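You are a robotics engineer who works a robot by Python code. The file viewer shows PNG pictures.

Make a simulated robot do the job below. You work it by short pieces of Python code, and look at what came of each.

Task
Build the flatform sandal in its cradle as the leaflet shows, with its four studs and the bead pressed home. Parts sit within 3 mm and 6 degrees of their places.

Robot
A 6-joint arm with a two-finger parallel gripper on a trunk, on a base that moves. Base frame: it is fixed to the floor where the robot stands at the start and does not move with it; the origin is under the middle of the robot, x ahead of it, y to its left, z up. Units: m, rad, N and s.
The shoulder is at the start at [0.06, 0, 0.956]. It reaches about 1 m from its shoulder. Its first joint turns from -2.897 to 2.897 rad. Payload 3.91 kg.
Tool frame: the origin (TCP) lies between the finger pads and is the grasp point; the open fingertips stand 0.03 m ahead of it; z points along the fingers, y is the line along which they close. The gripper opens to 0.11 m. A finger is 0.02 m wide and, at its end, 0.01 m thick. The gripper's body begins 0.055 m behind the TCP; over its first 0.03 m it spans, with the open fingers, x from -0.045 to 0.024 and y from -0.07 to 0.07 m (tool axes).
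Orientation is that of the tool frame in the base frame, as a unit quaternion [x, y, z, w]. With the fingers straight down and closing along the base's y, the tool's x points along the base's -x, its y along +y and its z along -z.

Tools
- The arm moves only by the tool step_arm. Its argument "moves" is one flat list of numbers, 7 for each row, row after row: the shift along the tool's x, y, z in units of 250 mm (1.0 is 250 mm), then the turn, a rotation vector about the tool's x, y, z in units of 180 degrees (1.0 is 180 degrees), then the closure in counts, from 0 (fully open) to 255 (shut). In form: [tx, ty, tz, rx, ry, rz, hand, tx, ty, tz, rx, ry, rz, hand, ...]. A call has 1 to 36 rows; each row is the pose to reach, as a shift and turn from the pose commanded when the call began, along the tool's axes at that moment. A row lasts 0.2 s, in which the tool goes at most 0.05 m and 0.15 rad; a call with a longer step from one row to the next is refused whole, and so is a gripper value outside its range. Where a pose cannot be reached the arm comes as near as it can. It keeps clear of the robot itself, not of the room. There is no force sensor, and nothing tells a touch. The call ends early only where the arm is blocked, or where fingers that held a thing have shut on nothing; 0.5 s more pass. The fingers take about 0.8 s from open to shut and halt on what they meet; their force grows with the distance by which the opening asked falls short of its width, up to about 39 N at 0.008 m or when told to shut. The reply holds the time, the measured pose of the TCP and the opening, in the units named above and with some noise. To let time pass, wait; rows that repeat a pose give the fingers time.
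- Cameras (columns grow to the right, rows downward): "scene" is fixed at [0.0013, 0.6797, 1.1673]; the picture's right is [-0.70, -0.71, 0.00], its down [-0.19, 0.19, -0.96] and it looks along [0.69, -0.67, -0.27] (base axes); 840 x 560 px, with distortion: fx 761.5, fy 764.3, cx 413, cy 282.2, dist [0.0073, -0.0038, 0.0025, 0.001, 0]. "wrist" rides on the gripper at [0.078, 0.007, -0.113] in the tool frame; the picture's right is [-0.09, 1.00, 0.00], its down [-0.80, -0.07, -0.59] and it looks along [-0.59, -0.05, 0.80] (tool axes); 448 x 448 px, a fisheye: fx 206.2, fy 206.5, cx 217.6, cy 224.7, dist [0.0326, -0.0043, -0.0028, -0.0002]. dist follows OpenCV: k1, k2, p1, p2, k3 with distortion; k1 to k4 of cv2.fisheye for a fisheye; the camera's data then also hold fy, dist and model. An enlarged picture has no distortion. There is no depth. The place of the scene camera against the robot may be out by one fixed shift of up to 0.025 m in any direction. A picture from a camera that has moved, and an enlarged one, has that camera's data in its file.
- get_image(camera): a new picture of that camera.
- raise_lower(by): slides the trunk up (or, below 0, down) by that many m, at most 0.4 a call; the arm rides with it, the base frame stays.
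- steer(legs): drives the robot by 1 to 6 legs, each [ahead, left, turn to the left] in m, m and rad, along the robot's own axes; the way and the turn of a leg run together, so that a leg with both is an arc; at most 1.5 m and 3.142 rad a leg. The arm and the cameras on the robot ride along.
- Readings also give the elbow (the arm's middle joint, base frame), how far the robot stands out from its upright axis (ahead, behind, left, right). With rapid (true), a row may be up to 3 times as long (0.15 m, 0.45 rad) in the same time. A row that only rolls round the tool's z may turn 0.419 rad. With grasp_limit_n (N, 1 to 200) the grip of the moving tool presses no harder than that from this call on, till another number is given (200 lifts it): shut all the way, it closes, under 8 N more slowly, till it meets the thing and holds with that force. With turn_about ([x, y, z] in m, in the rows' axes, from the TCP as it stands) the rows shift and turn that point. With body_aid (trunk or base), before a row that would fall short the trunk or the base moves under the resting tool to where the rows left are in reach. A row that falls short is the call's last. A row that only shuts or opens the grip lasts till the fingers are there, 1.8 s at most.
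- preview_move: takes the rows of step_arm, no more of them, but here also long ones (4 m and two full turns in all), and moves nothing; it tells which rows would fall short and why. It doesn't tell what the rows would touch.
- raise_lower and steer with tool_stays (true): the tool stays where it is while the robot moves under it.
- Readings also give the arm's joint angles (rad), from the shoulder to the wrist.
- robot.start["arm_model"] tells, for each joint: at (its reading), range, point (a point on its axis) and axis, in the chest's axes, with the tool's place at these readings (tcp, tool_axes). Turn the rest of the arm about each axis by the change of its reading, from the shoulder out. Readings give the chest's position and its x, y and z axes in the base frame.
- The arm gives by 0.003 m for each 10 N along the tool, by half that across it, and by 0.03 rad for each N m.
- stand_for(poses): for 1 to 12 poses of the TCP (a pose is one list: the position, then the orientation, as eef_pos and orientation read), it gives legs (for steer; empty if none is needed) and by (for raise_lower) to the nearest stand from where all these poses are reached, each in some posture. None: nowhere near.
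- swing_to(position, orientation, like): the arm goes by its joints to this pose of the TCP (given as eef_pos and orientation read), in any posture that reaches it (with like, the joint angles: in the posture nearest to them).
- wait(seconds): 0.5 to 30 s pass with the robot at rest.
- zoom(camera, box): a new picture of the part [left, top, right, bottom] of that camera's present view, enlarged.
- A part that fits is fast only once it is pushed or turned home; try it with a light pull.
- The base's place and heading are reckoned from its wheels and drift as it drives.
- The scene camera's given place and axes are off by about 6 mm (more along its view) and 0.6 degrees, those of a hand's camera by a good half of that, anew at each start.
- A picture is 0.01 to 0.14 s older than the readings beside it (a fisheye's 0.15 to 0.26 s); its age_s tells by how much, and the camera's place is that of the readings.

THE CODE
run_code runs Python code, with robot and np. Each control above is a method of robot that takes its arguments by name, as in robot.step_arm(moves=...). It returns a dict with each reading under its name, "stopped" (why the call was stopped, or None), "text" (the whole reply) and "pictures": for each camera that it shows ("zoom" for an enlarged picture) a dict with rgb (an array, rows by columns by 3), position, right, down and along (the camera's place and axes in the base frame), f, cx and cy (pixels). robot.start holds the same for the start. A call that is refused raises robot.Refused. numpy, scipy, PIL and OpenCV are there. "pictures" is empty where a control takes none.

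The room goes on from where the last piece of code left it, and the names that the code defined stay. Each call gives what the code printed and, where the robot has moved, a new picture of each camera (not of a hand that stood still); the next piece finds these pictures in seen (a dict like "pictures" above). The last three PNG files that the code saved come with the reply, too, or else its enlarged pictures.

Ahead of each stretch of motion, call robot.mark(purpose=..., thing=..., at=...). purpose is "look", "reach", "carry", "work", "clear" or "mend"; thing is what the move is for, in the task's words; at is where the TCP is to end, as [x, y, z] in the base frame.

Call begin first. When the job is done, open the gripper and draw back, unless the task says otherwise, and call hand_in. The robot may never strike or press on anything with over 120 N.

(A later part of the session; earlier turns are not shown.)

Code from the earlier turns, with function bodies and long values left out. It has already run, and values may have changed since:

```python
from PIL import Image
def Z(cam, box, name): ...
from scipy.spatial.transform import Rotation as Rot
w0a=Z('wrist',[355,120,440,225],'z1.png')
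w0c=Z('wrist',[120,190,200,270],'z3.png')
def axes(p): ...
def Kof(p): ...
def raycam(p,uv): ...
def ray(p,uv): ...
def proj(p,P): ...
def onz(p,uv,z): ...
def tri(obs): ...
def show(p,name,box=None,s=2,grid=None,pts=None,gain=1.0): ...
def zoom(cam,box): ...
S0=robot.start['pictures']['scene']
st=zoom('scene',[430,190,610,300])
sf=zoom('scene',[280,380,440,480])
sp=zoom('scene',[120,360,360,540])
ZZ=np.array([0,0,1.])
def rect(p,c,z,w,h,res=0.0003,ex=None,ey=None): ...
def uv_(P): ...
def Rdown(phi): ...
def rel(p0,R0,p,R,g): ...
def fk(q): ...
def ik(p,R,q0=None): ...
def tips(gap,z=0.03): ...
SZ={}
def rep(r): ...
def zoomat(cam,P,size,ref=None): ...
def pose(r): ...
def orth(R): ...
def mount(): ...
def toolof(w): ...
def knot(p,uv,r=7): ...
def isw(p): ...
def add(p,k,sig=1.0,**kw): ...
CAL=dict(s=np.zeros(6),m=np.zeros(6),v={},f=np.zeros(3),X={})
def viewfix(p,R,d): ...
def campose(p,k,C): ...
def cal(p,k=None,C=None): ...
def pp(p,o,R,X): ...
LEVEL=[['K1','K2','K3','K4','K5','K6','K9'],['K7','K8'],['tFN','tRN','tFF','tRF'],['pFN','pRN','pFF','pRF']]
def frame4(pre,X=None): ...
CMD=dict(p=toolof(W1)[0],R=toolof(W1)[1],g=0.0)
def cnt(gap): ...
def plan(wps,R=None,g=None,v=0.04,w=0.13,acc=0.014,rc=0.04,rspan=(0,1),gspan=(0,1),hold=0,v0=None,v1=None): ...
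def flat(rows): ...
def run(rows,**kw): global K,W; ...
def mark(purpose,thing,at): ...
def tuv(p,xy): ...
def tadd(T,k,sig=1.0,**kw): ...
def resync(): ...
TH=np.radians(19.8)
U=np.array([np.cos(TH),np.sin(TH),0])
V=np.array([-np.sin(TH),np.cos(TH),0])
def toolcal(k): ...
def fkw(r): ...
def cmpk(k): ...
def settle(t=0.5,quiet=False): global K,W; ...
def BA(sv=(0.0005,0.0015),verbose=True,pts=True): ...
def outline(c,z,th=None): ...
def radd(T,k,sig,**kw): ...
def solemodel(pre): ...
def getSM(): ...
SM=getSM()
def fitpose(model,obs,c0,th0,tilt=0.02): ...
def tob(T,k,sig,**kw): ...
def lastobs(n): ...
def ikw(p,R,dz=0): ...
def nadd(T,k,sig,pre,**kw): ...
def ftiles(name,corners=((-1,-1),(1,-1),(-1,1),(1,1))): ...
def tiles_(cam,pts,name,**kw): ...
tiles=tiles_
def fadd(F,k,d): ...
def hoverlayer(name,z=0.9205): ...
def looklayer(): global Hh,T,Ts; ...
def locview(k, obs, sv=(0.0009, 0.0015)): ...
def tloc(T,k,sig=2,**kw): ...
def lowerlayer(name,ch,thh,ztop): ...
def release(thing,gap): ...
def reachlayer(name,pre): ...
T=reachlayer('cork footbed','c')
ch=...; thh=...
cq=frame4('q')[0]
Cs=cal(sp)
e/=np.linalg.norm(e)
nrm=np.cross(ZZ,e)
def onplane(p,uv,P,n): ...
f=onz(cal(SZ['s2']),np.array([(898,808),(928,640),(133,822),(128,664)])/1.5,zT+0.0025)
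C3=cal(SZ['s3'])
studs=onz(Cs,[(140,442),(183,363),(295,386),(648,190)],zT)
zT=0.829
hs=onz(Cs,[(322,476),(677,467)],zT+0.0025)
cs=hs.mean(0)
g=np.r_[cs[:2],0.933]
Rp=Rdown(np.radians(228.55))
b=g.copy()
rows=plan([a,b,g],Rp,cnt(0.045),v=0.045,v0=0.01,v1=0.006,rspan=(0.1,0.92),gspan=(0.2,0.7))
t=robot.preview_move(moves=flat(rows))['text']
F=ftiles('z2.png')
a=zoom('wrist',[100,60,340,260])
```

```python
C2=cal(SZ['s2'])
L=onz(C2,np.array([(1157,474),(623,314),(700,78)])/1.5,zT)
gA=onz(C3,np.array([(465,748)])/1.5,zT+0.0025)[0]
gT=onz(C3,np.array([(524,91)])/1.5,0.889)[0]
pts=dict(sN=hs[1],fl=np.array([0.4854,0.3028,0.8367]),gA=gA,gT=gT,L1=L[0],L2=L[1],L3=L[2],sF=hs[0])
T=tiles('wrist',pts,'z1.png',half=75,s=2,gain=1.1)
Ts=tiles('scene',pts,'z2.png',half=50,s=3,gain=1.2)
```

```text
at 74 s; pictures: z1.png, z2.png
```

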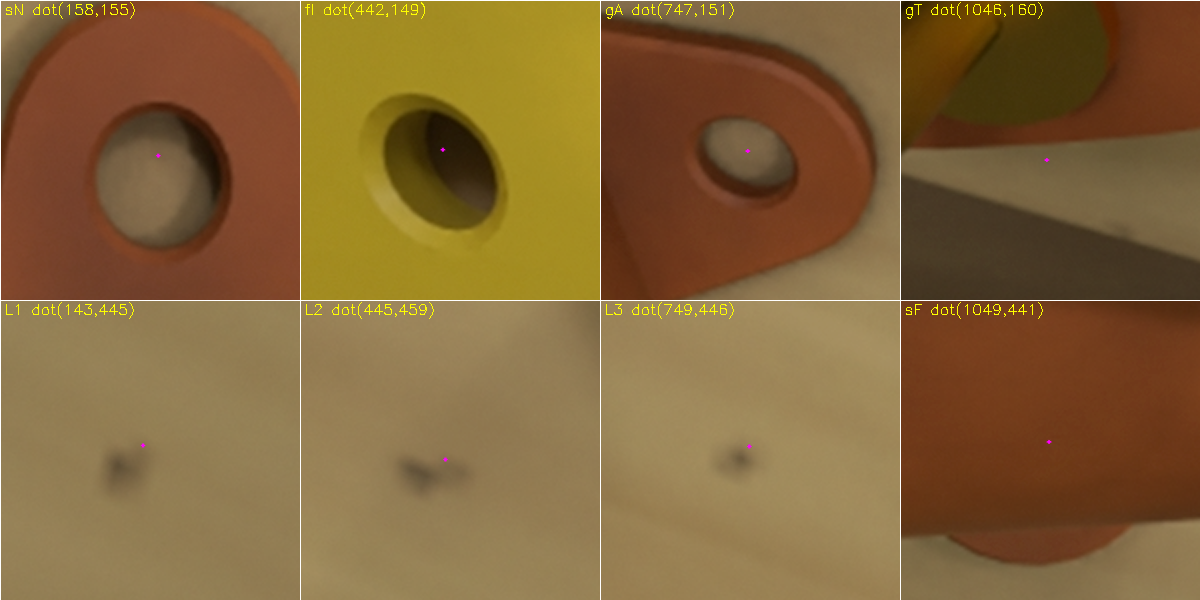

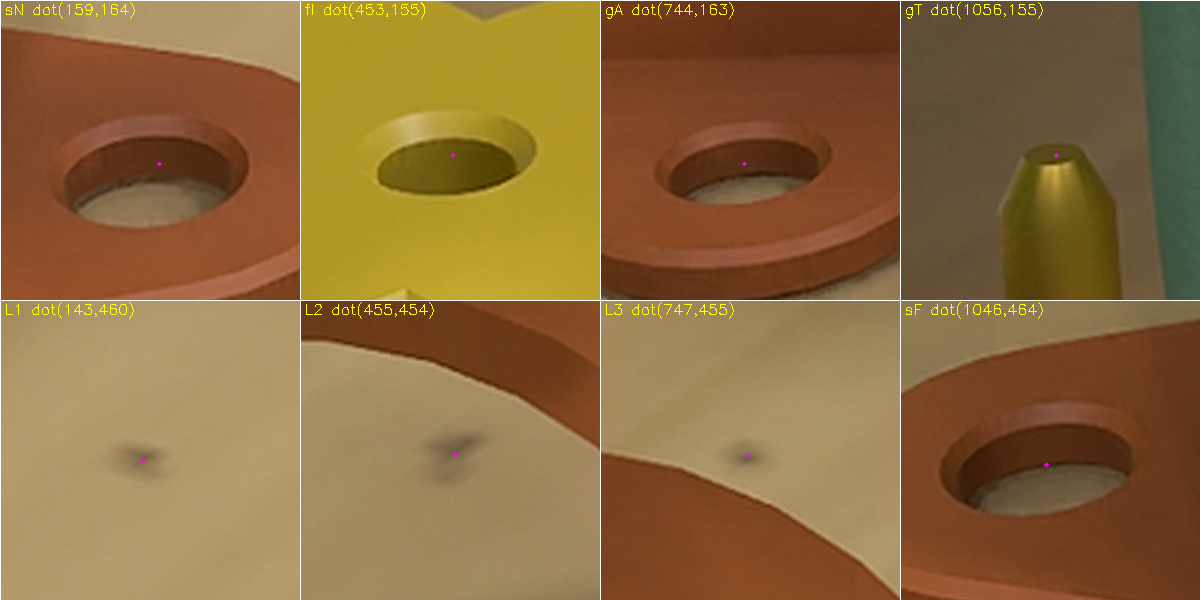

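```python
radd(T,K,1.0,sN=(159,182),fl=(433,173),gA=(742,162),L1=(119,466),L2=(417,474),L3=(741,460))
radd(Ts,None,0.8,sN=(149,170),fl=(448,152),gA=(743,162),L1=(144,458),L2=(456,446),L3=(746,456),gT=(1054,154),sF=(1043,458))
fadd(F,K,{(1,-1):(495,184)})
LEVEL+= [['L1','L2','L3'],['sN','gA']]
MT,MR=mount(); BA(sv=(0.0008,0.0015),pts='sfgLq'); cmpk(K)
X=CAL['X']
sF=onz(cal(Ts['sF']),lastobs('sF')[2],X['sN'][2])[0]; cs=(sF+X['sN'])/2; e=sF-X['sN']; print(cs,np.linalg.norm(e),np.degrees(np.arctan2(e[1],e[0]))); e/=np.linalg.norm(e); nrm=np.cross(ZZ,e)
a=onplane(cal(SZ['s2']),np.array([(133,822),(290,260),(400,228),(500,222),(620,238),(898,808),(490,255)])/1.5,cs+0.0125*nrm,nrm)
print((a-cs)@np.c_[e,nrm,ZZ]*1000)
gT=onz(cal(SZ['s3']),np.array([(524,91)])/1.5,0.882)[0]
Tg=tiles('wrist',dict(gT=gT),'z1.png',half=100,s=2,gain=1.3,cols=1)
print('cmd',CMD['p'])
```

```text
cost 34.558461151898214 n 432 204
s [-0.52  3.34 -8.73  3.77  4.14  6.75] +- [1.29 1.09 0.98 0.85 0.7  0.88]
m [-0.03  2.71  1.57  6.72 -2.78  0.54] +- [0.23 0.29 0.35 1.28 1.13 0.92]
f [-0.21  0.91 -0.  ] +- [0.09 0.1  0.3 ]
view 10 [ 0.43  0.54  0.77  0.05 -0.55 -1.24]
view 12 [ 1.5   0.83 -0.51  0.98 -0.04  0.6 ]
view 14 [ 0.36 -0.09 -0.76 -0.69 -0.31 -0.68]
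view 22 [-0.37  0.58  0.55  0.34  0.14  0.27]
view 30 [ 0.45 -0.04  0.58  0.02 -0.16 -0.41]
view 38 [-0.64 -0.3  -0.12 -0.24 -0.23  0.12]
L1 [0.4474 0.3411 0.8284] +- [0.81 0.74 0.77]
L2 [0.5063 0.3593 0.8284] +- [0.89 0.71 0.77]
L3 [0.5402 0.3271 0.8285] +- [0.94 0.73 0.76]
fl [0.4867 0.3027 0.8365] +- [0.85 0.76 0.75]
gA [0.5579 0.3798 0.8315] +- [0.99 0.69 0.78]
qFF [ 0.7331 -0.0515  0.8824] +- [0.38 0.35 0.44]
qFN [ 0.6403 -0.0849  0.8824] +- [0.41 0.36 0.44]
qRF [0.705  0.015  0.8824] +- [0.43 0.39 0.44]
qRN [ 0.6249 -0.0139  0.8824] +- [0.45 0.4  0.44]
sN [0.419  0.3759 0.8315] +- [0.8  0.73 0.78]
finger res [ 1.2 -0.1 -0.7  0.6 -0.7 -0.2  0.4 -0.3 -0.4 -0.2 -0.4 -0.7]
38 cam [0.62 0.32 0.12] [ 0.2  0.2 -0.1]
38 read [-0.04  0.81  0.08] [ 1.8  0.1 -0. ]
38 fk [-1.17  2.   -0.94] [ 1.5 -0.1  1.6]
   true [0.4469 0.4067 0.932 ] [    5.4    -3.8 -1000. ]
[0.4476 0.4075 0.8315] 0.085322328063659 47.881018603177644
[[ 31.6864  12.5     -0.4781]
 [ 15.4924  12.5     51.1899]
 [  6.4734  12.5     53.9051]
 [ -1.6     12.5     54.2943]
 [-11.1905  12.5     52.6718]
 [-31.5963  12.5     -0.5731]
 [ -0.6323  12.5     51.3361]]
cmd [0.4468 0.4071 0.933 ]
at 74 s; pictures: z1.png
```

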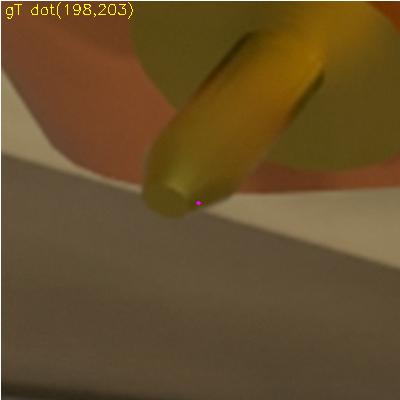

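```python
radd(Tg,K,1.0,gT=(168,201))
g=np.r_[cs[:2],0.9062]; Rp=Rdown(np.radians(227.9))
mark('reach','plain strap',g)
rows=plan([g],Rp,v=0.012,acc=0.005); rows+=[(g,Rp,255.)]
r=run(rows,grasp_limit_n=20)
a=zoomat('scene',cs+0.035*ZZ,220,cal(S0)); show(a,'z1.png',s=1.3,gain=1.3)
Ts=tiles('scene',dict(sN=X['sN'],sF=sF),'z2.png',half=50,s=3,gain=1.2,cols=2)
Q=tiles('scene',{n:CAL['X']['q'+n] for n in SM},'zq.png',half=38,s=4)
```

```text
# 39 stopped None t 76.9 pos [0.4471, 0.4056, 0.9055] q [-0.404, 0.915, -0.002, -0.001] gap 0.0256 joints [-1.21, 1.157, 0.0, 0.801, 0.0, 1.185, 0.714] base [0.3095, -0.3052, 0.341] chest [0.3101, -0.2972, 1.0747]
6 rows; tool [0.4495 0.4067 0.9051] err mm [ 1.93 -0.81 -1.09] mrad [-5.4  0.6 -3.9]
at 77 s; pictures: scene, wrist, z1.png, z2.png, zq.png
```

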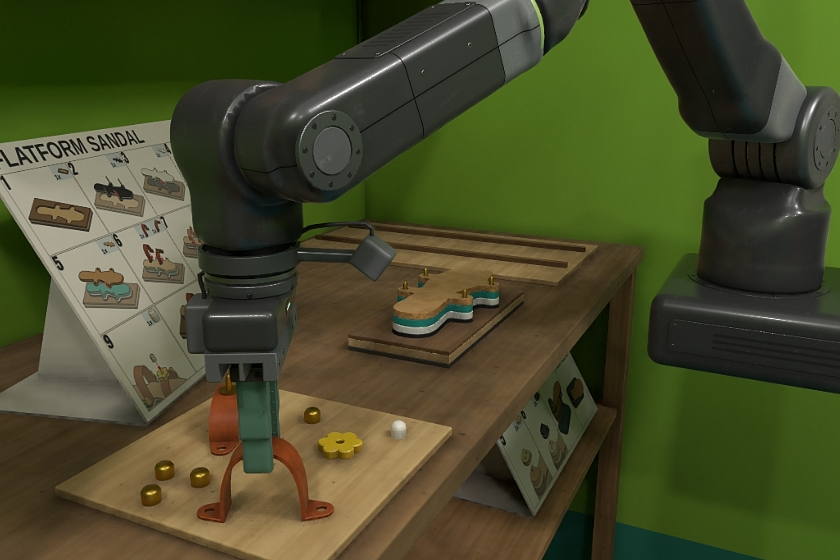

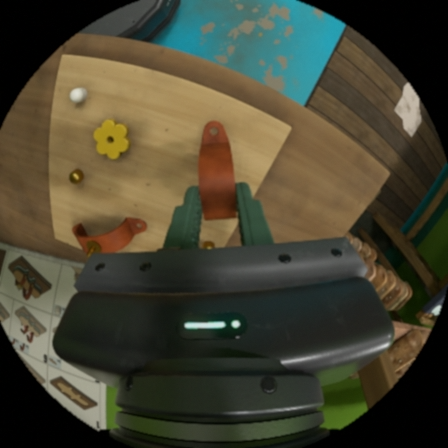

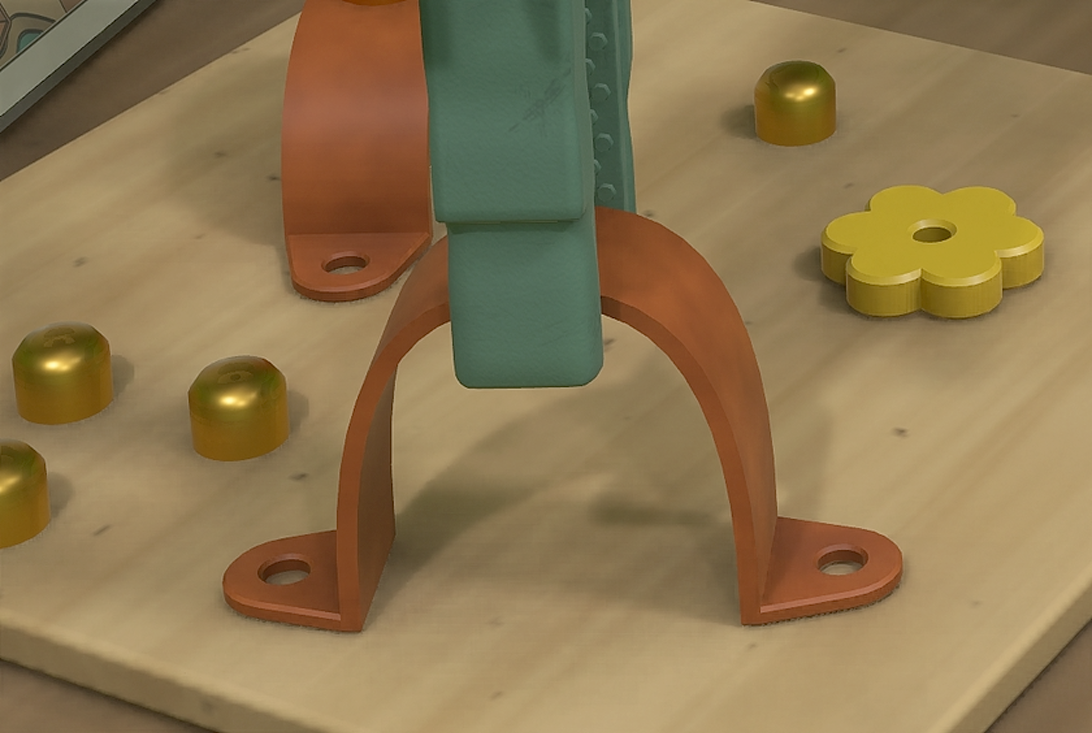

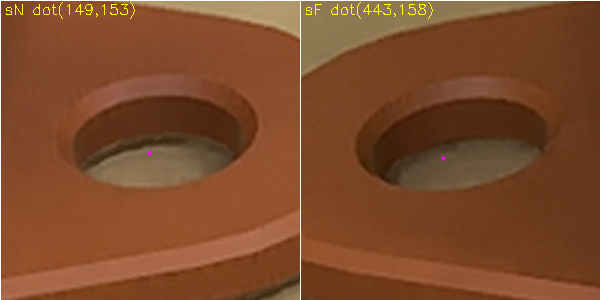

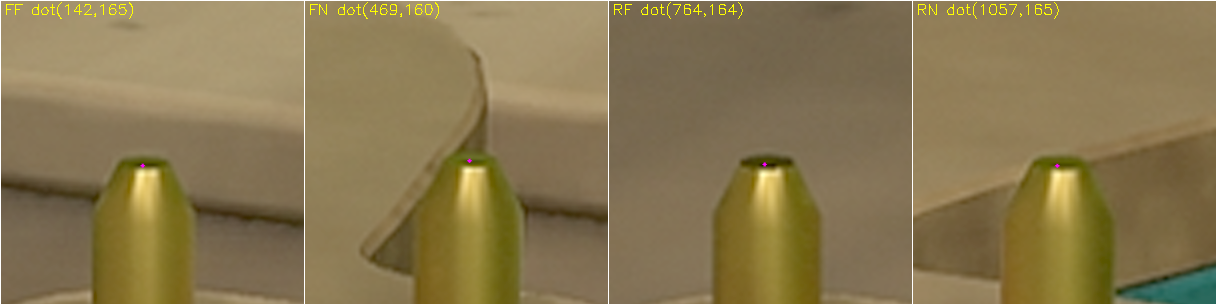

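```python
X=CAL['X']; Ru=Rdown(TH+np.pi)
cr=(X['qRN']+X['qRF'])/2; g=np.r_[cr[:2],0.9635]
a=CMD['p'].copy(); a[2]=0.98; b=g.copy(); b[2]=0.99
mark('carry','plain strap onto the rear pins',g)
rows=plan([a,b,g],Ru,v=0.042,acc=0.006,rspan=(0.1,0.9))
t=robot.preview_move(moves=flat(rows))['text']; assert 'every row' in t,t
run(rows); settle(quiet=True)
p,R=toolof(W); Hh=dict(N=p+R@[0.0426,0,0.074],F=p+R@[-0.0426,0,0.074])
T=tiles('wrist',dict(Hh,**{n:X[n] for n in ('qRN','qFN','qFF','K8','K10','C1')}),'z1.png',half=75,s=2,gain=1.5)
Ts=tiles('scene',Hh,'z2.png',half=38,s=4,cols=2)
a=zoomat('scene',cr+0.02*ZZ,140,cal(S0)); show(a,'z3.png',s=1.5,gain=1.5)
```

```text
# 40 stopped None t 81.2 pos [0.6661, 0.0002, 0.9641] q [-0.171, 0.985, -0.002, 0.001] gap 0.0256 joints [-0.581, 0.572, 0.0, 1.81, -0.01, 0.756, 0.581] base [0.3095, -0.3052, 0.341] chest [0.3112, -0.2998, 1.0759]
20 rows; tool [0.6656 0.0006 0.9641] err mm [0.65 0.09 0.6 ] mrad [-4.9 -6.   0.7]
41 settled tool [0.6655 0.0006 0.9643] err mm [0.56 0.1  0.81] mrad [-4.7 -6.   0.5] gap 0.0256
at 82 s; pictures: scene, wrist, z1.png, z2.png, z3.png
```

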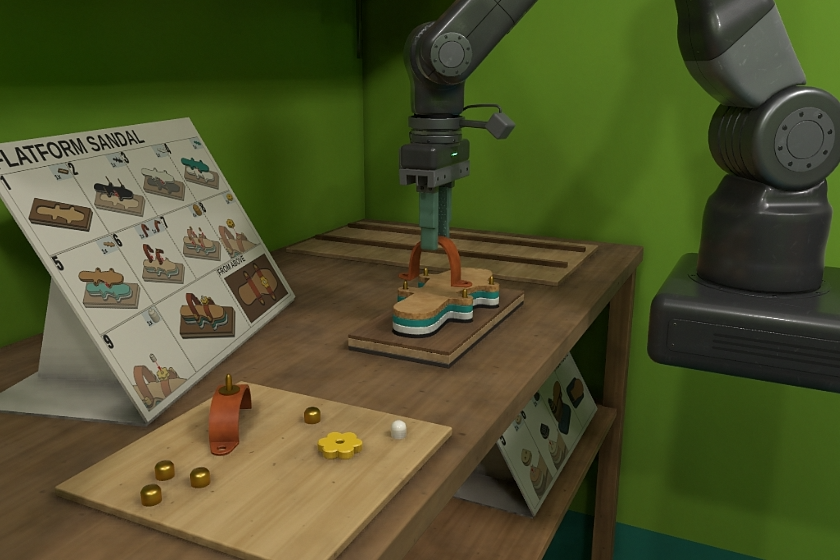

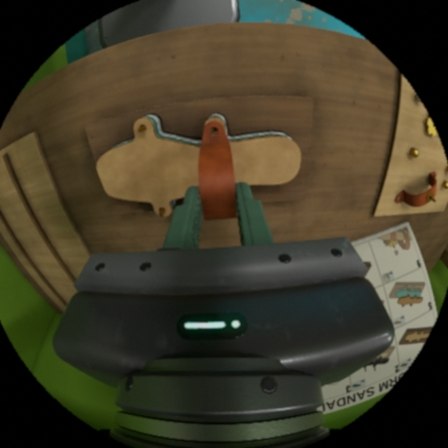

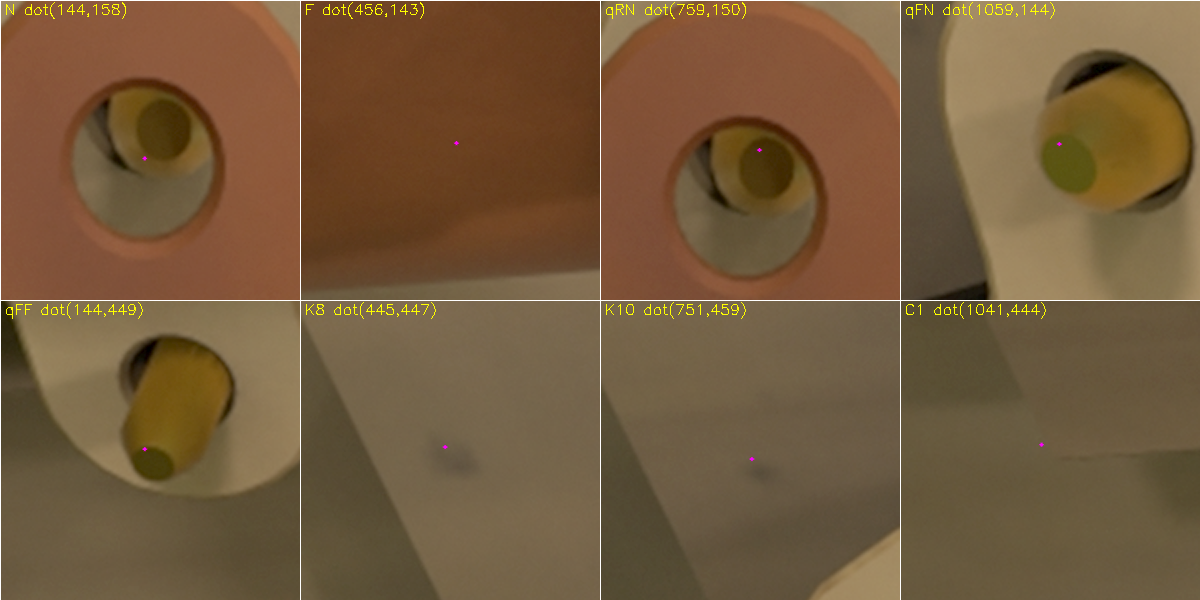

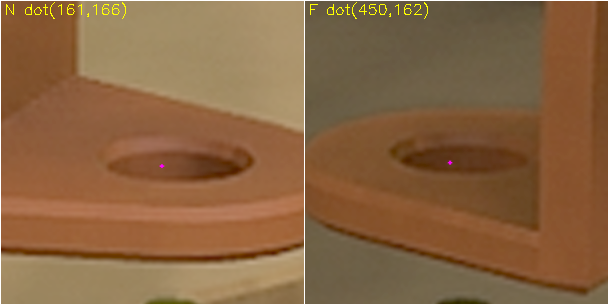

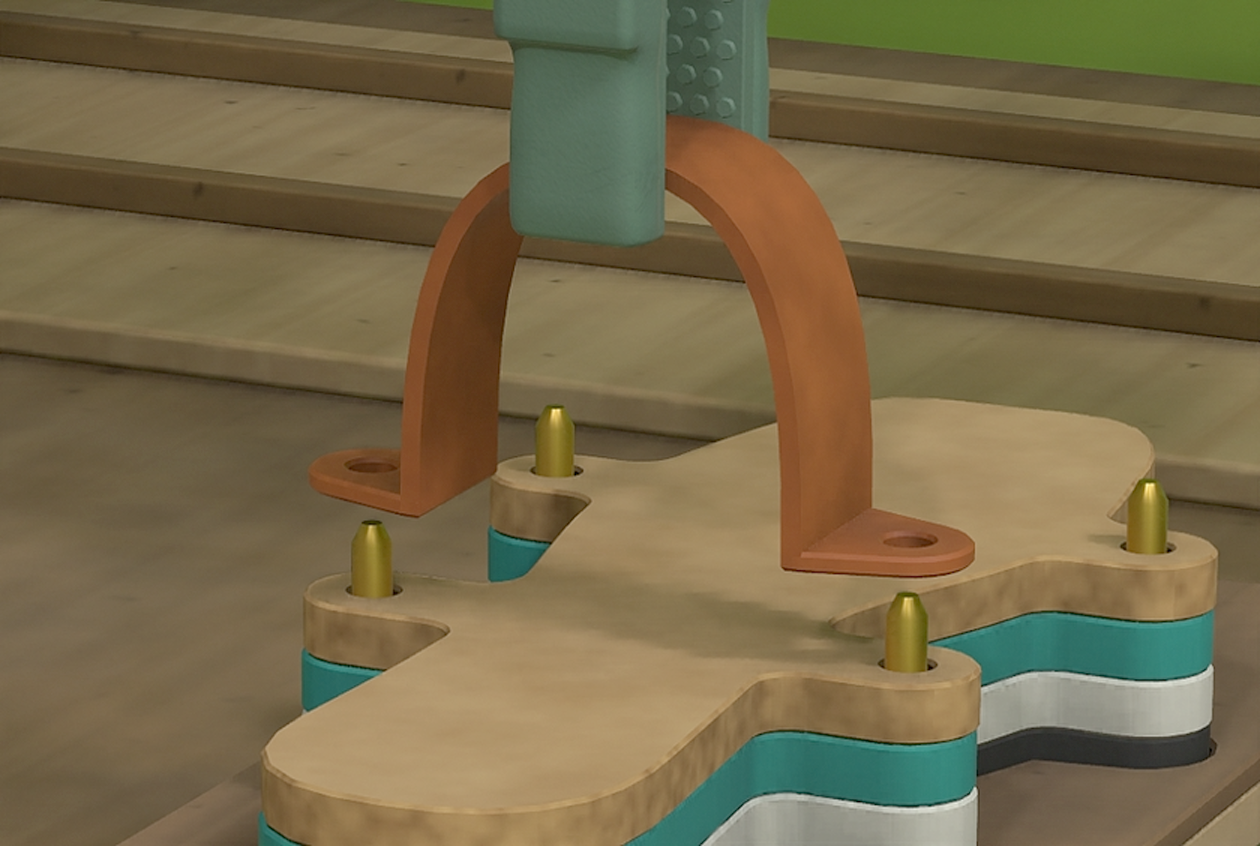

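```python
tloc(T,K,1.0,qRN=(766,168),qFN=(1068,164),qFF=(152,464),K8=(455,457),K10=(760,472))
radd(T,K,1.0,qRN=(766,168),qFN=(1068,164),qFF=(152,464),K8=(455,457),K10=(760,472))
hN=tri([(cal(T['N'],K),tuv(T['N'],(143,168))),(cal(Ts['N']),tuv(Ts['N'],(176,159)))]); print(hN)
ch,thh,Rh=fitpose(dict(N=np.array([-0.0426,0,0]),F=np.array([0.0426,0,0])),tob(T,K,1,N=(143,168))+tob(Ts,None,.5,N=(176,159),F=(465,152)),cr,TH,tilt=0.01)
UVZ=np.c_[U,V,ZZ]
print((ch-cr)@UVZ*1000,(hN[0]-X['qRN'])@UVZ*1000); cmpk(K)
```

```text
view 41 [-0.68 -0.38 -0.34 -1.13  0.35 -0.38] res [ 0.3  0.5  0.2 -0.7 -0.2 -0.9 -0.8  1.2  0.1 -0.2]
(array([ 0.6254, -0.0148,  0.8905]), [0.04, 0.04])
fit c [ 0.6656 -0.0004  0.8907] yaw 19.64 tilt mrad [ 0.  -5.5] res [-0.2 -0.3 -0.5 -0.2  0.   0.1] sd [ 0.11  0.14  0.09 10.    1.98  3.42]
[ 0.2602 -1.1241  8.282 ] [ 0.2054 -0.9853  8.0271]
41 cam [0.71 0.54 0.39] [ 1.1 -0.3  0.4]
41 read [1.32 0.09 0.49] [ 2.2  3.  -2. ]
41 fk [-0.12  0.32  0.3 ] [ 2.5 -1.2 -0.1]
   true [0.6648 0.0001 0.9639] [    5.7    -5.8 -1000. ]
at 82 s; pictures: none, as the robot has not moved
```

```python
d=(cr-ch)*[1,1,0]; a=CMD['p']+d-0.003*ZZ; b=CMD['p']+d+(0.8747-ch[2])*ZZ
mark('carry','plain strap onto the rear pins',b)
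run(plan([a,b],v=0.005,v0=0.0012,v1=0.003,rc=0.002)); settle(quiet=True)
a=zoomat('scene',cr+0.01*ZZ,140,cal(S0)); show(a,'z3.png',s=1.5,gain=1.5)
```

```text
# 42 stopped None t 83.3 pos [0.665, 0.0, 0.9495] q [-0.171, 0.985, -0.001, 0.002] gap 0.0256 joints [-0.581, 0.607, 0.0, 1.817, -0.009, 0.716, 0.581] base [0.3095, -0.3052, 0.341] chest [0.3111, -0.2998, 1.076]
7 rows; tool [0.6654 0.0009 0.9483] err mm [ 1.13 -0.65  0.79] mrad [-3.7 -5.4 -0.6]
43 settled tool [0.6654 0.0008 0.9483] err mm [ 1.12 -0.69  0.78] mrad [-3.8 -5.2 -1.1] gap 0.0256
at 84 s; pictures: scene, wrist, z3.png
```

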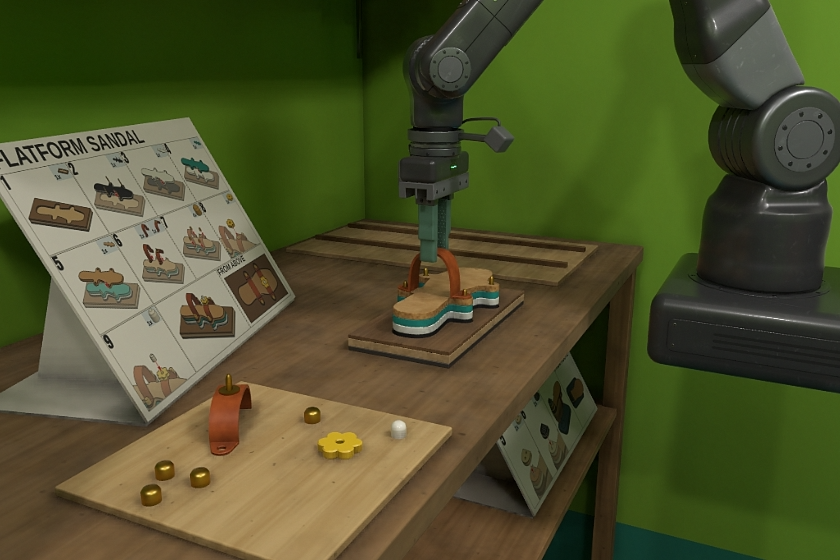

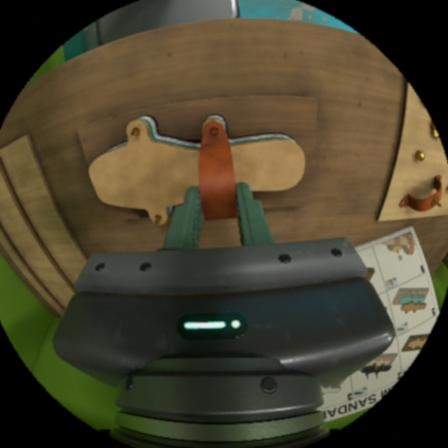

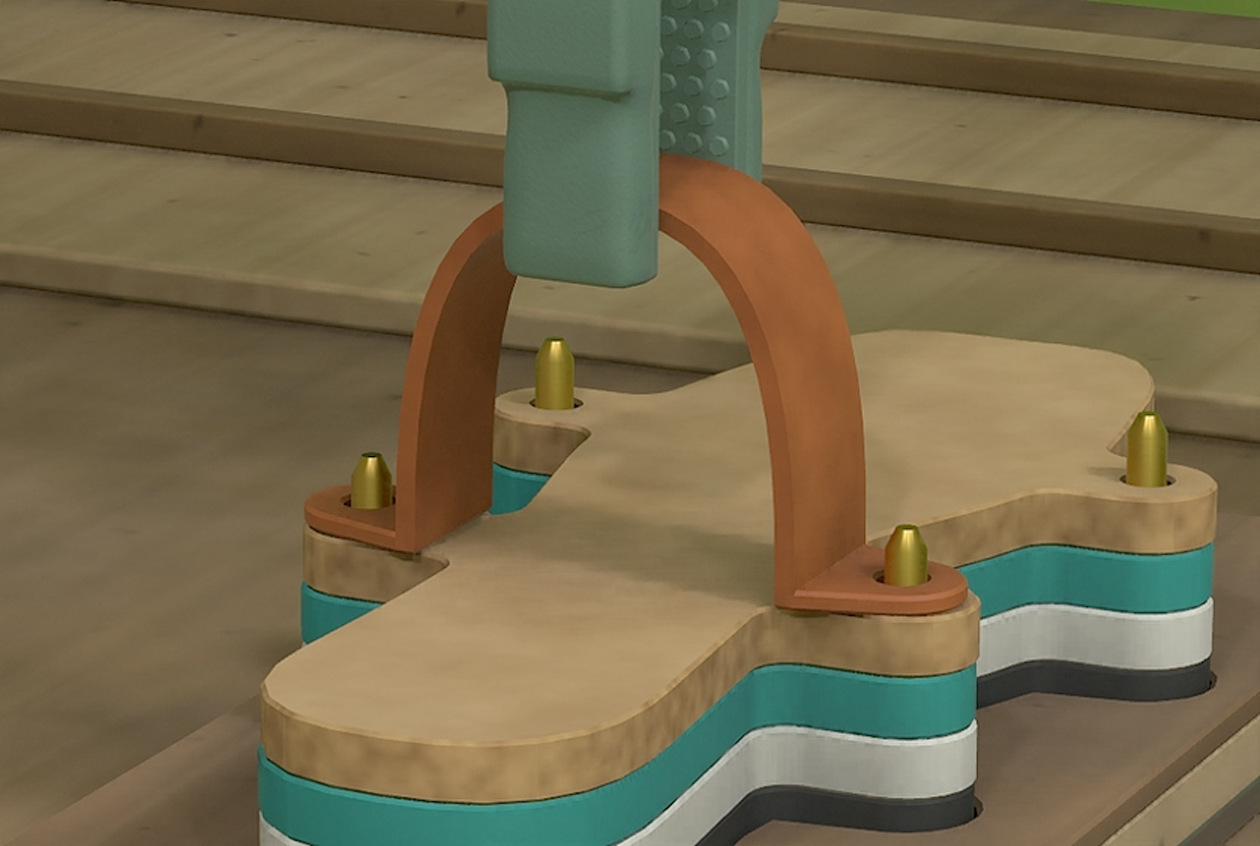

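```python
MT,MR=mount(); BA(sv=(0.0008,0.0015),pts='gq'); X=CAL['X']
e=(X['gA']-X['gT'])*[1,1,0]; print(np.linalg.norm(e),np.degrees(np.arctan2(e[1],e[0]))); e/=np.linalg.norm(e)
C3=cal(SZ['s3'])
print('disc centre',onplane(C3,np.array([(533,226)])/1.5,X['gT'],e))
f=onz(C3,np.array([(357,698),(622,693)])/1.5,X['gA'][2]); f2=onz(C3,np.array([(731,398)])/1.5,X['L1'][2])
print((np.r_[f,f2]-X['gT'])@np.c_[e,np.cross(ZZ,e),ZZ]*1000)
```

```text
cost 36.49898652359329 n 452 213
s [-0.34  3.41 -8.52  3.94  4.08  6.6 ] +- [1.21 1.04 0.96 0.82 0.68 0.86]
m [-0.01  2.67  1.47  6.61 -3.14  0.61] +- [0.21 0.28 0.34 1.2  1.03 0.89]
f [-0.21  0.91  0.  ] +- [0.09 0.1  0.3 ]
view 12 [ 1.58  0.84 -0.48  1.14 -0.02  0.7 ]
view 14 [ 0.41 -0.1  -0.72 -0.74 -0.24 -0.65]
view 22 [-0.37  0.64  0.55  0.36  0.14  0.26]
view 30 [ 0.48 -0.03  0.6   0.03 -0.17 -0.41]
view 38 [-0.48 -0.18 -0.01 -0.21 -0.36  0.17]
view 41 [-0.47 -0.41 -0.33 -0.81  0.42 -0.27]
gA [0.5581 0.3799 0.8316] +- [0.96 0.67 0.76]
gT [0.5951 0.3474 0.8809] +- [1.01 0.68 0.69]
qFF [ 0.7332 -0.0515  0.8825] +- [0.35 0.32 0.43]
qFN [ 0.6404 -0.0849  0.8826] +- [0.37 0.33 0.43]
qRF [0.7051 0.015  0.8825] +- [0.39 0.36 0.44]
qRN [ 0.625  -0.0139  0.8826] +- [0.4  0.36 0.43]
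finger res [ 1.3 -0.  -0.6  0.6 -0.7 -0.2  0.5 -0.3 -0.4 -0.3 -0.4 -0.7]
0.049223264778615716 138.68294795642103
disc centre [[0.5951 0.3474 0.8656]]
[[ 38.3366 -12.7484 -49.2217]
 [ 38.5669  13.6086 -49.2217]
 [-36.2778  12.7791 -52.2722]]
at 84 s; pictures: none, as the robot has not moved
```

```python
release('plain strap',0.045)
g=np.r_[X['gT'][:2],0.8845]; Rp=Rdown(np.radians(138.7))
a=CMD['p'].copy(); a[2]=1.005; b=g.copy(); b[2]=0.975
mark('reach','strap with the peg',g)
rows=plan([a,b,g],Rp,v=0.045,v0=0.01,v1=0.004,rspan=(0.12,0.8))
t=robot.preview_move(moves=flat(rows))['text']; assert 'every row' in t,t
run(rows); settle(quiet=True)
a=zoomat('scene',X['gT']-0.02*ZZ,180,cal(S0)); show(a,'z1.png',s=1.2,gain=1.3)
T=tiles('wrist',{n:X[n] for n in ('gA','gT','L1','L2','L3','fl')},'z2.png',half=75,s=2,gain=1.2,cols=3)
```

```text
# 44 stopped None t 84.6 pos [0.6649, 0.0019, 0.9473] q [-0.171, 0.985, -0.002, 0.001] gap 0.0456 joints [-0.583, 0.609, 0.0, 1.817, -0.009, 0.716, 0.583] base [0.3095, -0.3052, 0.341] chest [0.3111, -0.2998, 1.0759]
1 rows; tool [0.6655 0.0011 0.9484] err mm [ 1.18 -0.44  0.87] mrad [-3.8 -4.1 -2.1]
# 45 stopped None t 88.9 pos [0.5952, 0.348, 0.8839] q [0.35, 0.937, -0.002, 0.003] gap 0.0456 joints [-0.983, 1.136, 0.0, 0.922, -0.007, 1.086, 2.04] base [0.3095, -0.3052, 0.341] chest [0.3118, -0.2988, 1.0759]
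20 rows; tool [0.5956 0.3459 0.8841] err mm [ 0.47 -1.51 -0.38] mrad [-3.7 -3.4  3.9]
46 settled tool [0.596  0.3454 0.8839] err mm [ 0.88 -1.99 -0.59] mrad [-3.6 -3.5  4. ] gap 0.0456
at 89 s; pictures: scene, wrist, z1.png, z2.png
```

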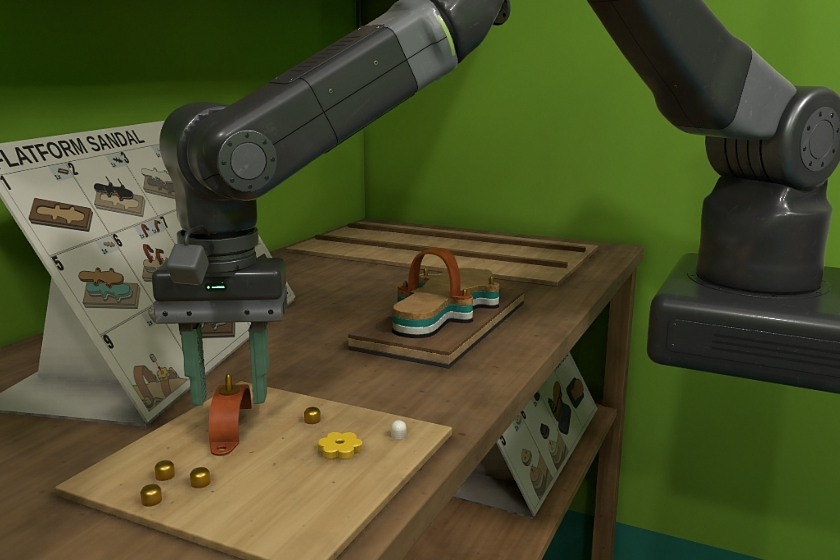

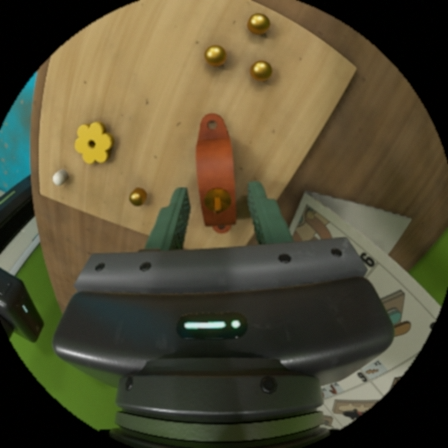

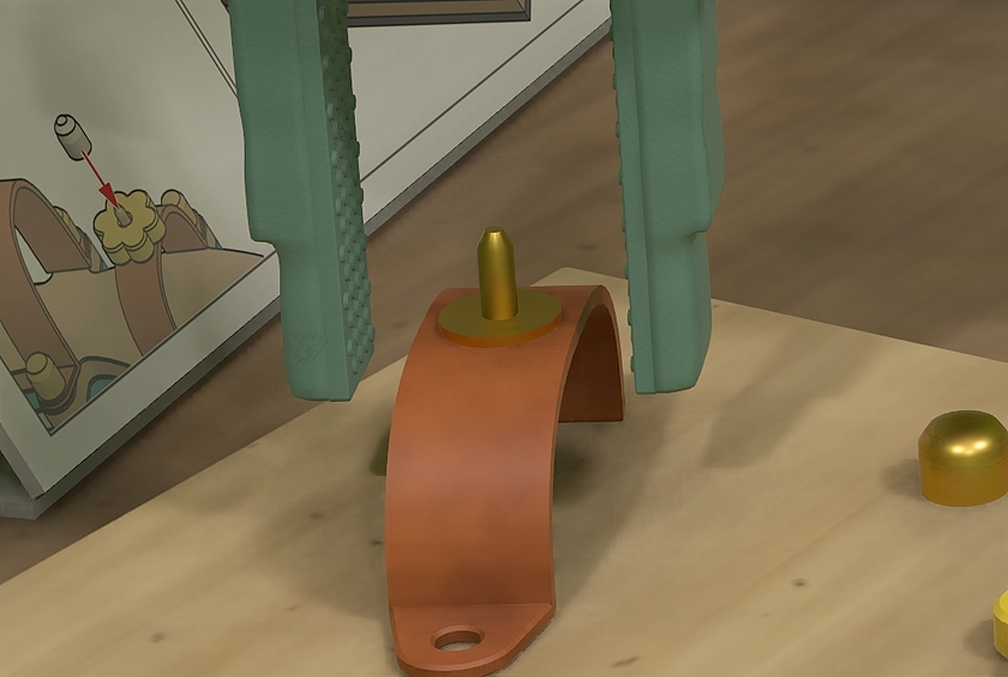

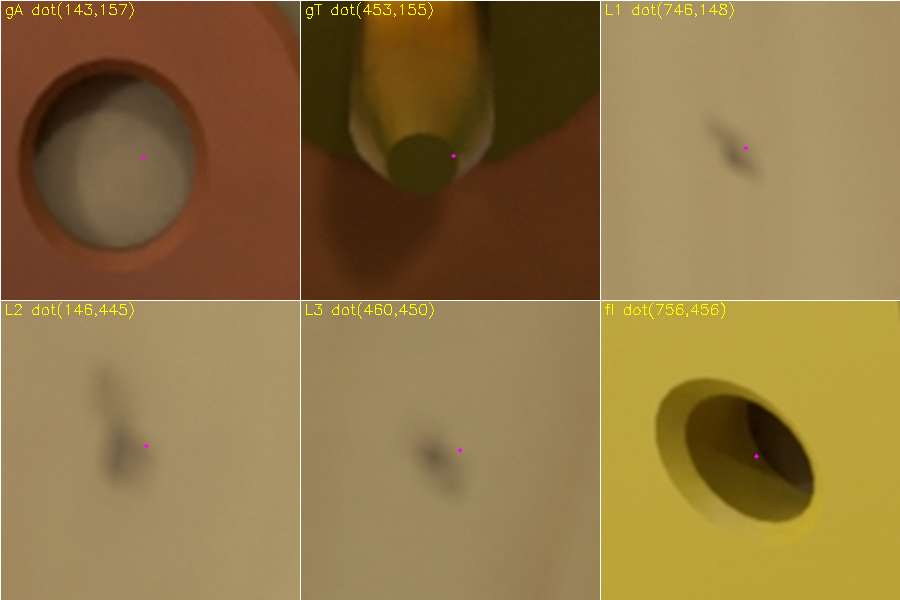

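```python
radd(T,K,1.2,gA=(114,165),gT=(422,163),L1=(733,156),L2=(121,452),L3=(434,455),fl=(738,460))
zT=X['L1'][2]
studs=onz(cal(sp),[(140,442),(183,363),(295,386),(648,190)],zT); bead=onz(cal(sf),[(622,312)],zT)[0]
T46=tiles('wrist',dict(s0=studs[0]+0.005*ZZ,s1=studs[1]+0.005*ZZ,s2=studs[2]+0.005*ZZ,s3=studs[3]+0.005*ZZ,b=bead+0.007*ZZ),'zs.png',size=44,half=200,s=1,gain=1.2,cols=3)
mark('reach','strap with the peg',CMD['p']); r=run([(CMD['p'],CMD['R'],255.)],grasp_limit_n=20)
assert 0.023<r['finger_gap']<0.028
cf=(X['qFN']+X['qFF'])/2; g=np.r_[cf[:2],0.9425]
a=CMD['p'].copy(); a[2]=1.02; b=g.copy(); b[2]=1.02
mark('carry','strap with the peg onto the front pins',g)
rows=plan([a,b,g],Ru,v=0.042,acc=0.006,rspan=(0.12,0.75),rc=0.04)
t=robot.preview_move(moves=flat(rows))['text']; assert 'every row' in t,t
run(rows); settle(quiet=True)
p,R=toolof(W); Hh=dict(N=p+R@[0.0494,0,0.0525],F=p+R@[-0.0494,0,0.0525],T=p+R@[0,0,0.0032])
T=tiles('wrist',dict(Hh,**{n:X[n] for n in ('qRN','qFN','K7','K8','K10')}),'z1.png',half=75,s=2,gain=1.5)
Ts=tiles('scene',Hh,'z2.png',half=38,s=4,cols=3)
a=zoomat('scene',cf+0.02*ZZ,140,cal(S0)); show(a,'z3.png',s=1.5,gain=1.5)
```

```text
# 47 stopped None t 91.2 pos [0.5953, 0.3478, 0.8834] q [0.353, 0.936, -0.001, 0.001] gap 0.0254 joints [-0.983, 1.134, 0.0, 0.923, -0.003, 1.082, 2.044] base [0.3095, -0.3052, 0.341] chest [0.3118, -0.2988, 1.0759]
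1 rows; tool [0.5961 0.3472 0.8834] err mm [ 0.94 -0.16 -1.12] mrad [ 0.  -1.3 -1.1]
# 48 stopped None t 96.5 pos [0.6874, -0.0695, 0.9433] q [-0.171, 0.985, -0.001, 0.001] gap 0.0254 joints [-0.419, 0.585, 0.0, 1.895, -0.002, 0.66, 0.414] base [0.3095, -0.3052, 0.341] chest [0.3116, -0.3011, 1.0772]
22 rows; tool [ 0.6877 -0.069   0.9418] err mm [ 0.83 -0.8  -0.66] mrad [-0.5 -1.7 -0.2]
49 settled tool [ 0.6876 -0.069   0.9418] err mm [ 0.72 -0.81 -0.67] mrad [-0.6 -1.6 -0.2] gap 0.0254
at 97 s; pictures: scene, wrist, z1.png, z2.png, z3.png
```

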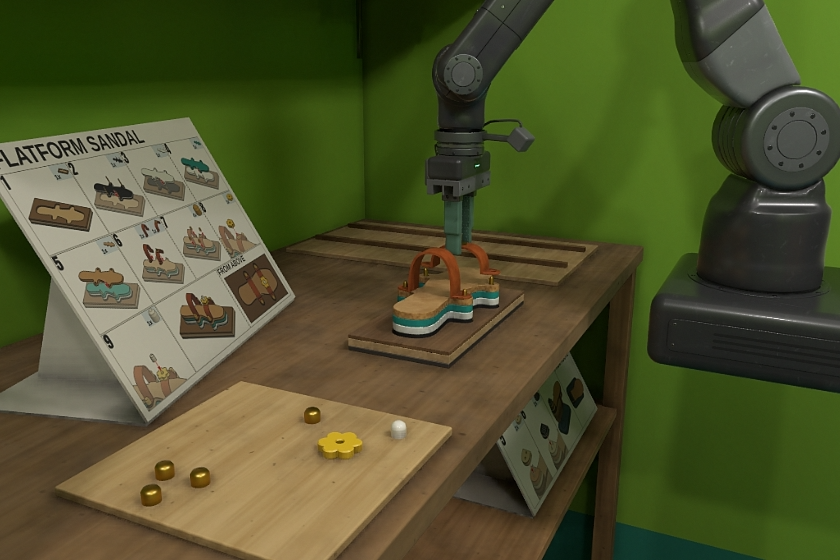

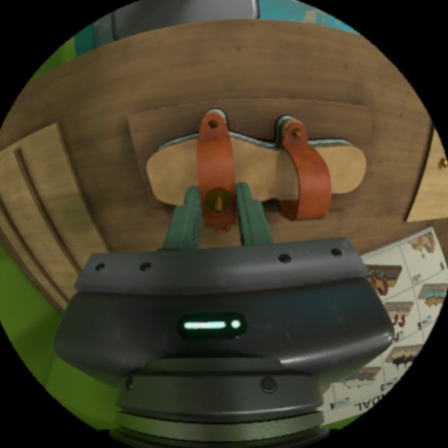

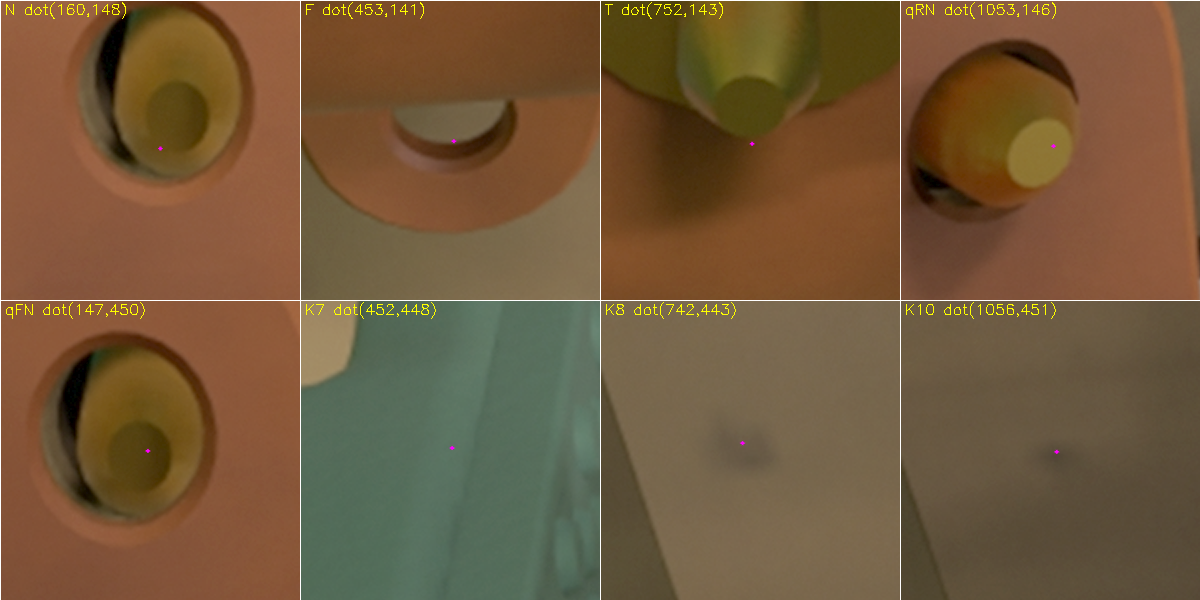

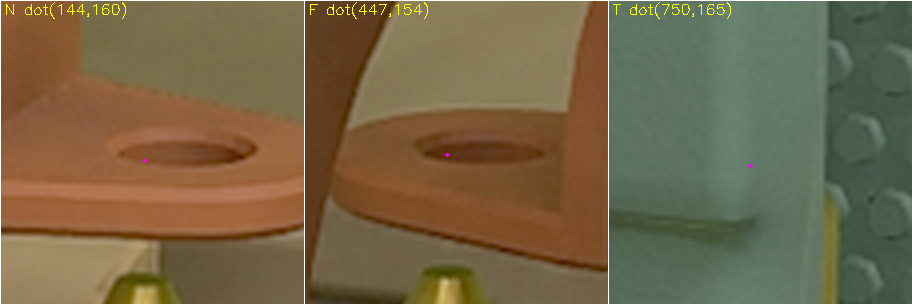

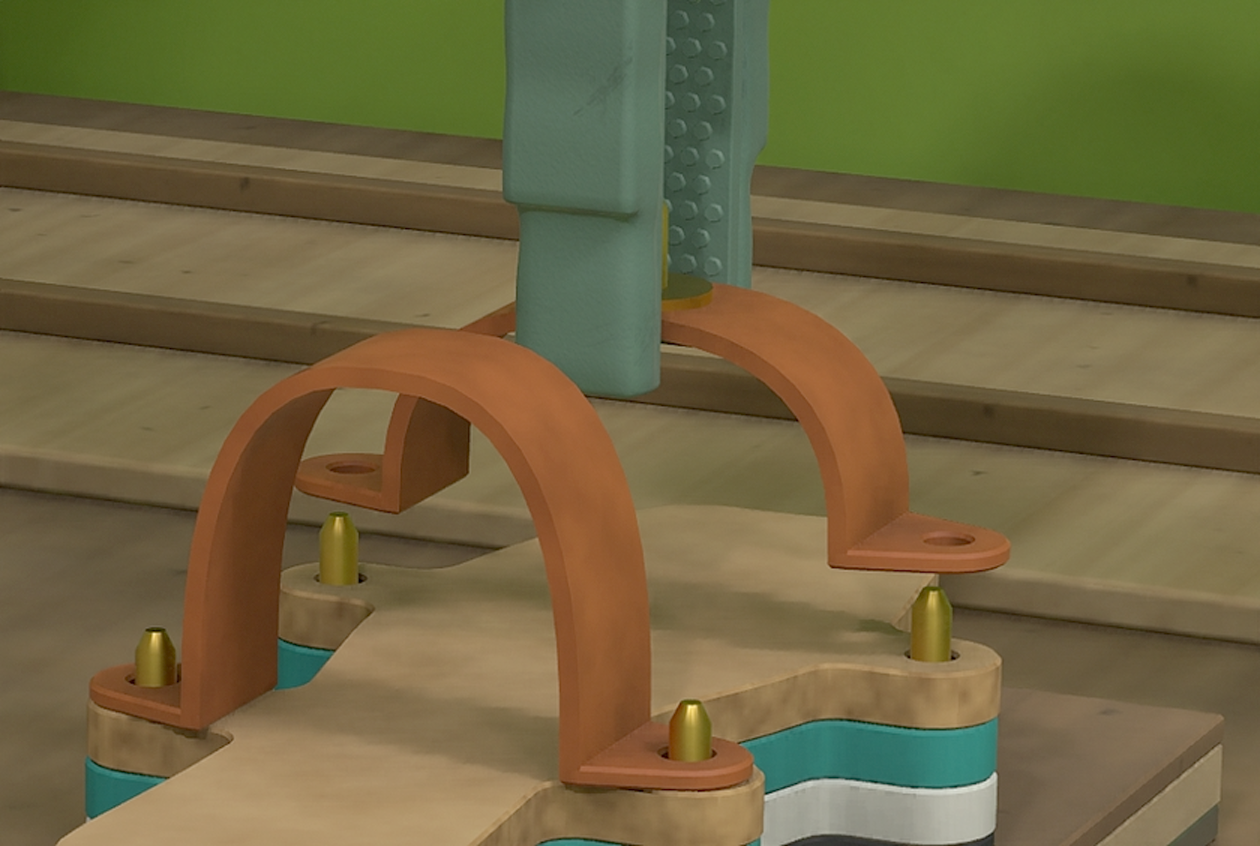

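```python
tloc(T,K,1.0,qRN=(1039,153),qFN=(139,456),K8=(741,449),K10=(1057,458))
radd(T,K,1.0,qRN=(1039,153),qFN=(139,456),K8=(741,449),K10=(1057,458))
ch,thh,Rh=fitpose(dict(N=np.array([-0.0494,0,0]),F=np.array([0.0494,0,0]),T=np.array([0,0,0.0493])),[('N',cal(T['qFN'],K),tuv(T['qFN'],(122,439)),1)]+tob(T,K,1.5,F=(450,125),T=(750,106))+tob(Ts,None,.5,N=(182,146),F=(484,145)),cf,TH,tilt=0.01)
print((ch-cf)@UVZ*1000)
assert np.linalg.norm((ch-cf)[:2])<0.003 and abs(thh-TH)<0.015
d=(cf-ch)*[1,1,0]; a=CMD['p']+d-0.002*ZZ; b=CMD['p']+d+(0.8747-ch[2])*ZZ
mark('carry','strap with the peg onto the front pins',b)
run(plan([a,b],Rot.from_euler('z',TH-thh).as_matrix()@CMD['R'],v=0.005,v0=0.001,v1=0.003,rc=0.002,rspan=(0,0.15))); settle(quiet=True)
a=zoomat('scene',cf+0.01*ZZ+0.02*V,150,cal(S0)); show(a,'z3.png',s=1.5,gain=1.5)
Image.open('zs.png').save('z1.png')
```

```text
view 49 [-0.4   0.34  0.61 -0.37  0.53 -0.34] res [ 0.1 -0.5  0.3  0.9  0.3  0.1 -0.8 -0.7]
Traceback (most recent call last):
  File "code56", line 4, in <module>
    ch,thh,Rh=fitpose(dict(N=np.array([-0.0494,0,0]),F=np.array([0.0494,0,0]),T=np.array([0,0,0.0493])),[('N',cal(T['qFN'],K),tuv(T['qFN'],(122,439)),1)]+tob(T,K,1.5,F=(450,125),T=(750,106))+tob(Ts,None,.5,N=(182,146),F=(484,145)),cf,TH,tilt=0.01)
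                                                                                                                                                          ~~~^^^^^^^^^^^^^^^^^^^^^^^^^^^^^^^^^
TypeError: tob() got multiple values for argument 'T'
at 97 s; pictures: none, as the robot has not moved
```

```python
T['P']=T['T']
ch,thh,Rh=fitpose(dict(N=np.array([-0.0494,0,0]),F=np.array([0.0494,0,0]),P=np.array([0,0,0.0493])),[('N',cal(T['qFN'],K),tuv(T['qFN'],(122,439)),1)]+tob(T,K,1.5,F=(450,125),P=(750,106))+tob(Ts,None,.5,N=(182,146),F=(484,145)),cf,TH,tilt=0.01)
print((ch-cf)@UVZ*1000)
assert np.linalg.norm((ch-cf)[:2])<0.003 and abs(thh-TH)<0.015
d=(cf-ch)*[1,1,0]; a=CMD['p']+d-0.002*ZZ; b=CMD['p']+d+(0.8747-ch[2])*ZZ
mark('carry','strap with the peg onto the front pins',b)
run(plan([a,b],Rot.from_euler('z',TH-thh).as_matrix()@CMD['R'],v=0.005,v0=0.001,v1=0.003,rc=0.002,rspan=(0,0.15))); settle(quiet=True)
a=zoomat('scene',cf+0.01*ZZ+0.02*V,150,cal(S0)); show(a,'z3.png',s=1.5,gain=1.5)
Image.open('zs.png').save('z1.png')
```

```text
fit c [ 0.6852 -0.0695  0.8904] yaw 19.6 tilt mrad [-2.6  0.2] res [-0.1 -0.2 -0.2 -2.   0.   1.   0.   0.6 -0.7 -1. ] sd [0.07 0.08 0.09 2.98 1.48 1.79]
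[-1.9763 -0.6217  7.8793]
# 50 stopped None t 98.8 pos [0.688, -0.0667, 0.9262] q [-0.171, 0.985, -0.001, 0.001] gap 0.0254 joints [-0.419, 0.625, 0.0, 1.899, -0.002, 0.618, 0.415] base [0.3095, -0.3052, 0.341] chest [0.3116, -0.3011, 1.0772]
7 rows; tool [ 0.6887 -0.0672  0.9277] err mm [ 0.22 -0.19  0.96] mrad [ 0.8 -1.2 -3.7]
51 settled tool [ 0.6887 -0.0672  0.9277] err mm [ 0.19 -0.21  0.93] mrad [ 0.7 -0.9 -3.6] gap 0.0254
at 99 s; pictures: scene, wrist, z3.png, z1.png
```

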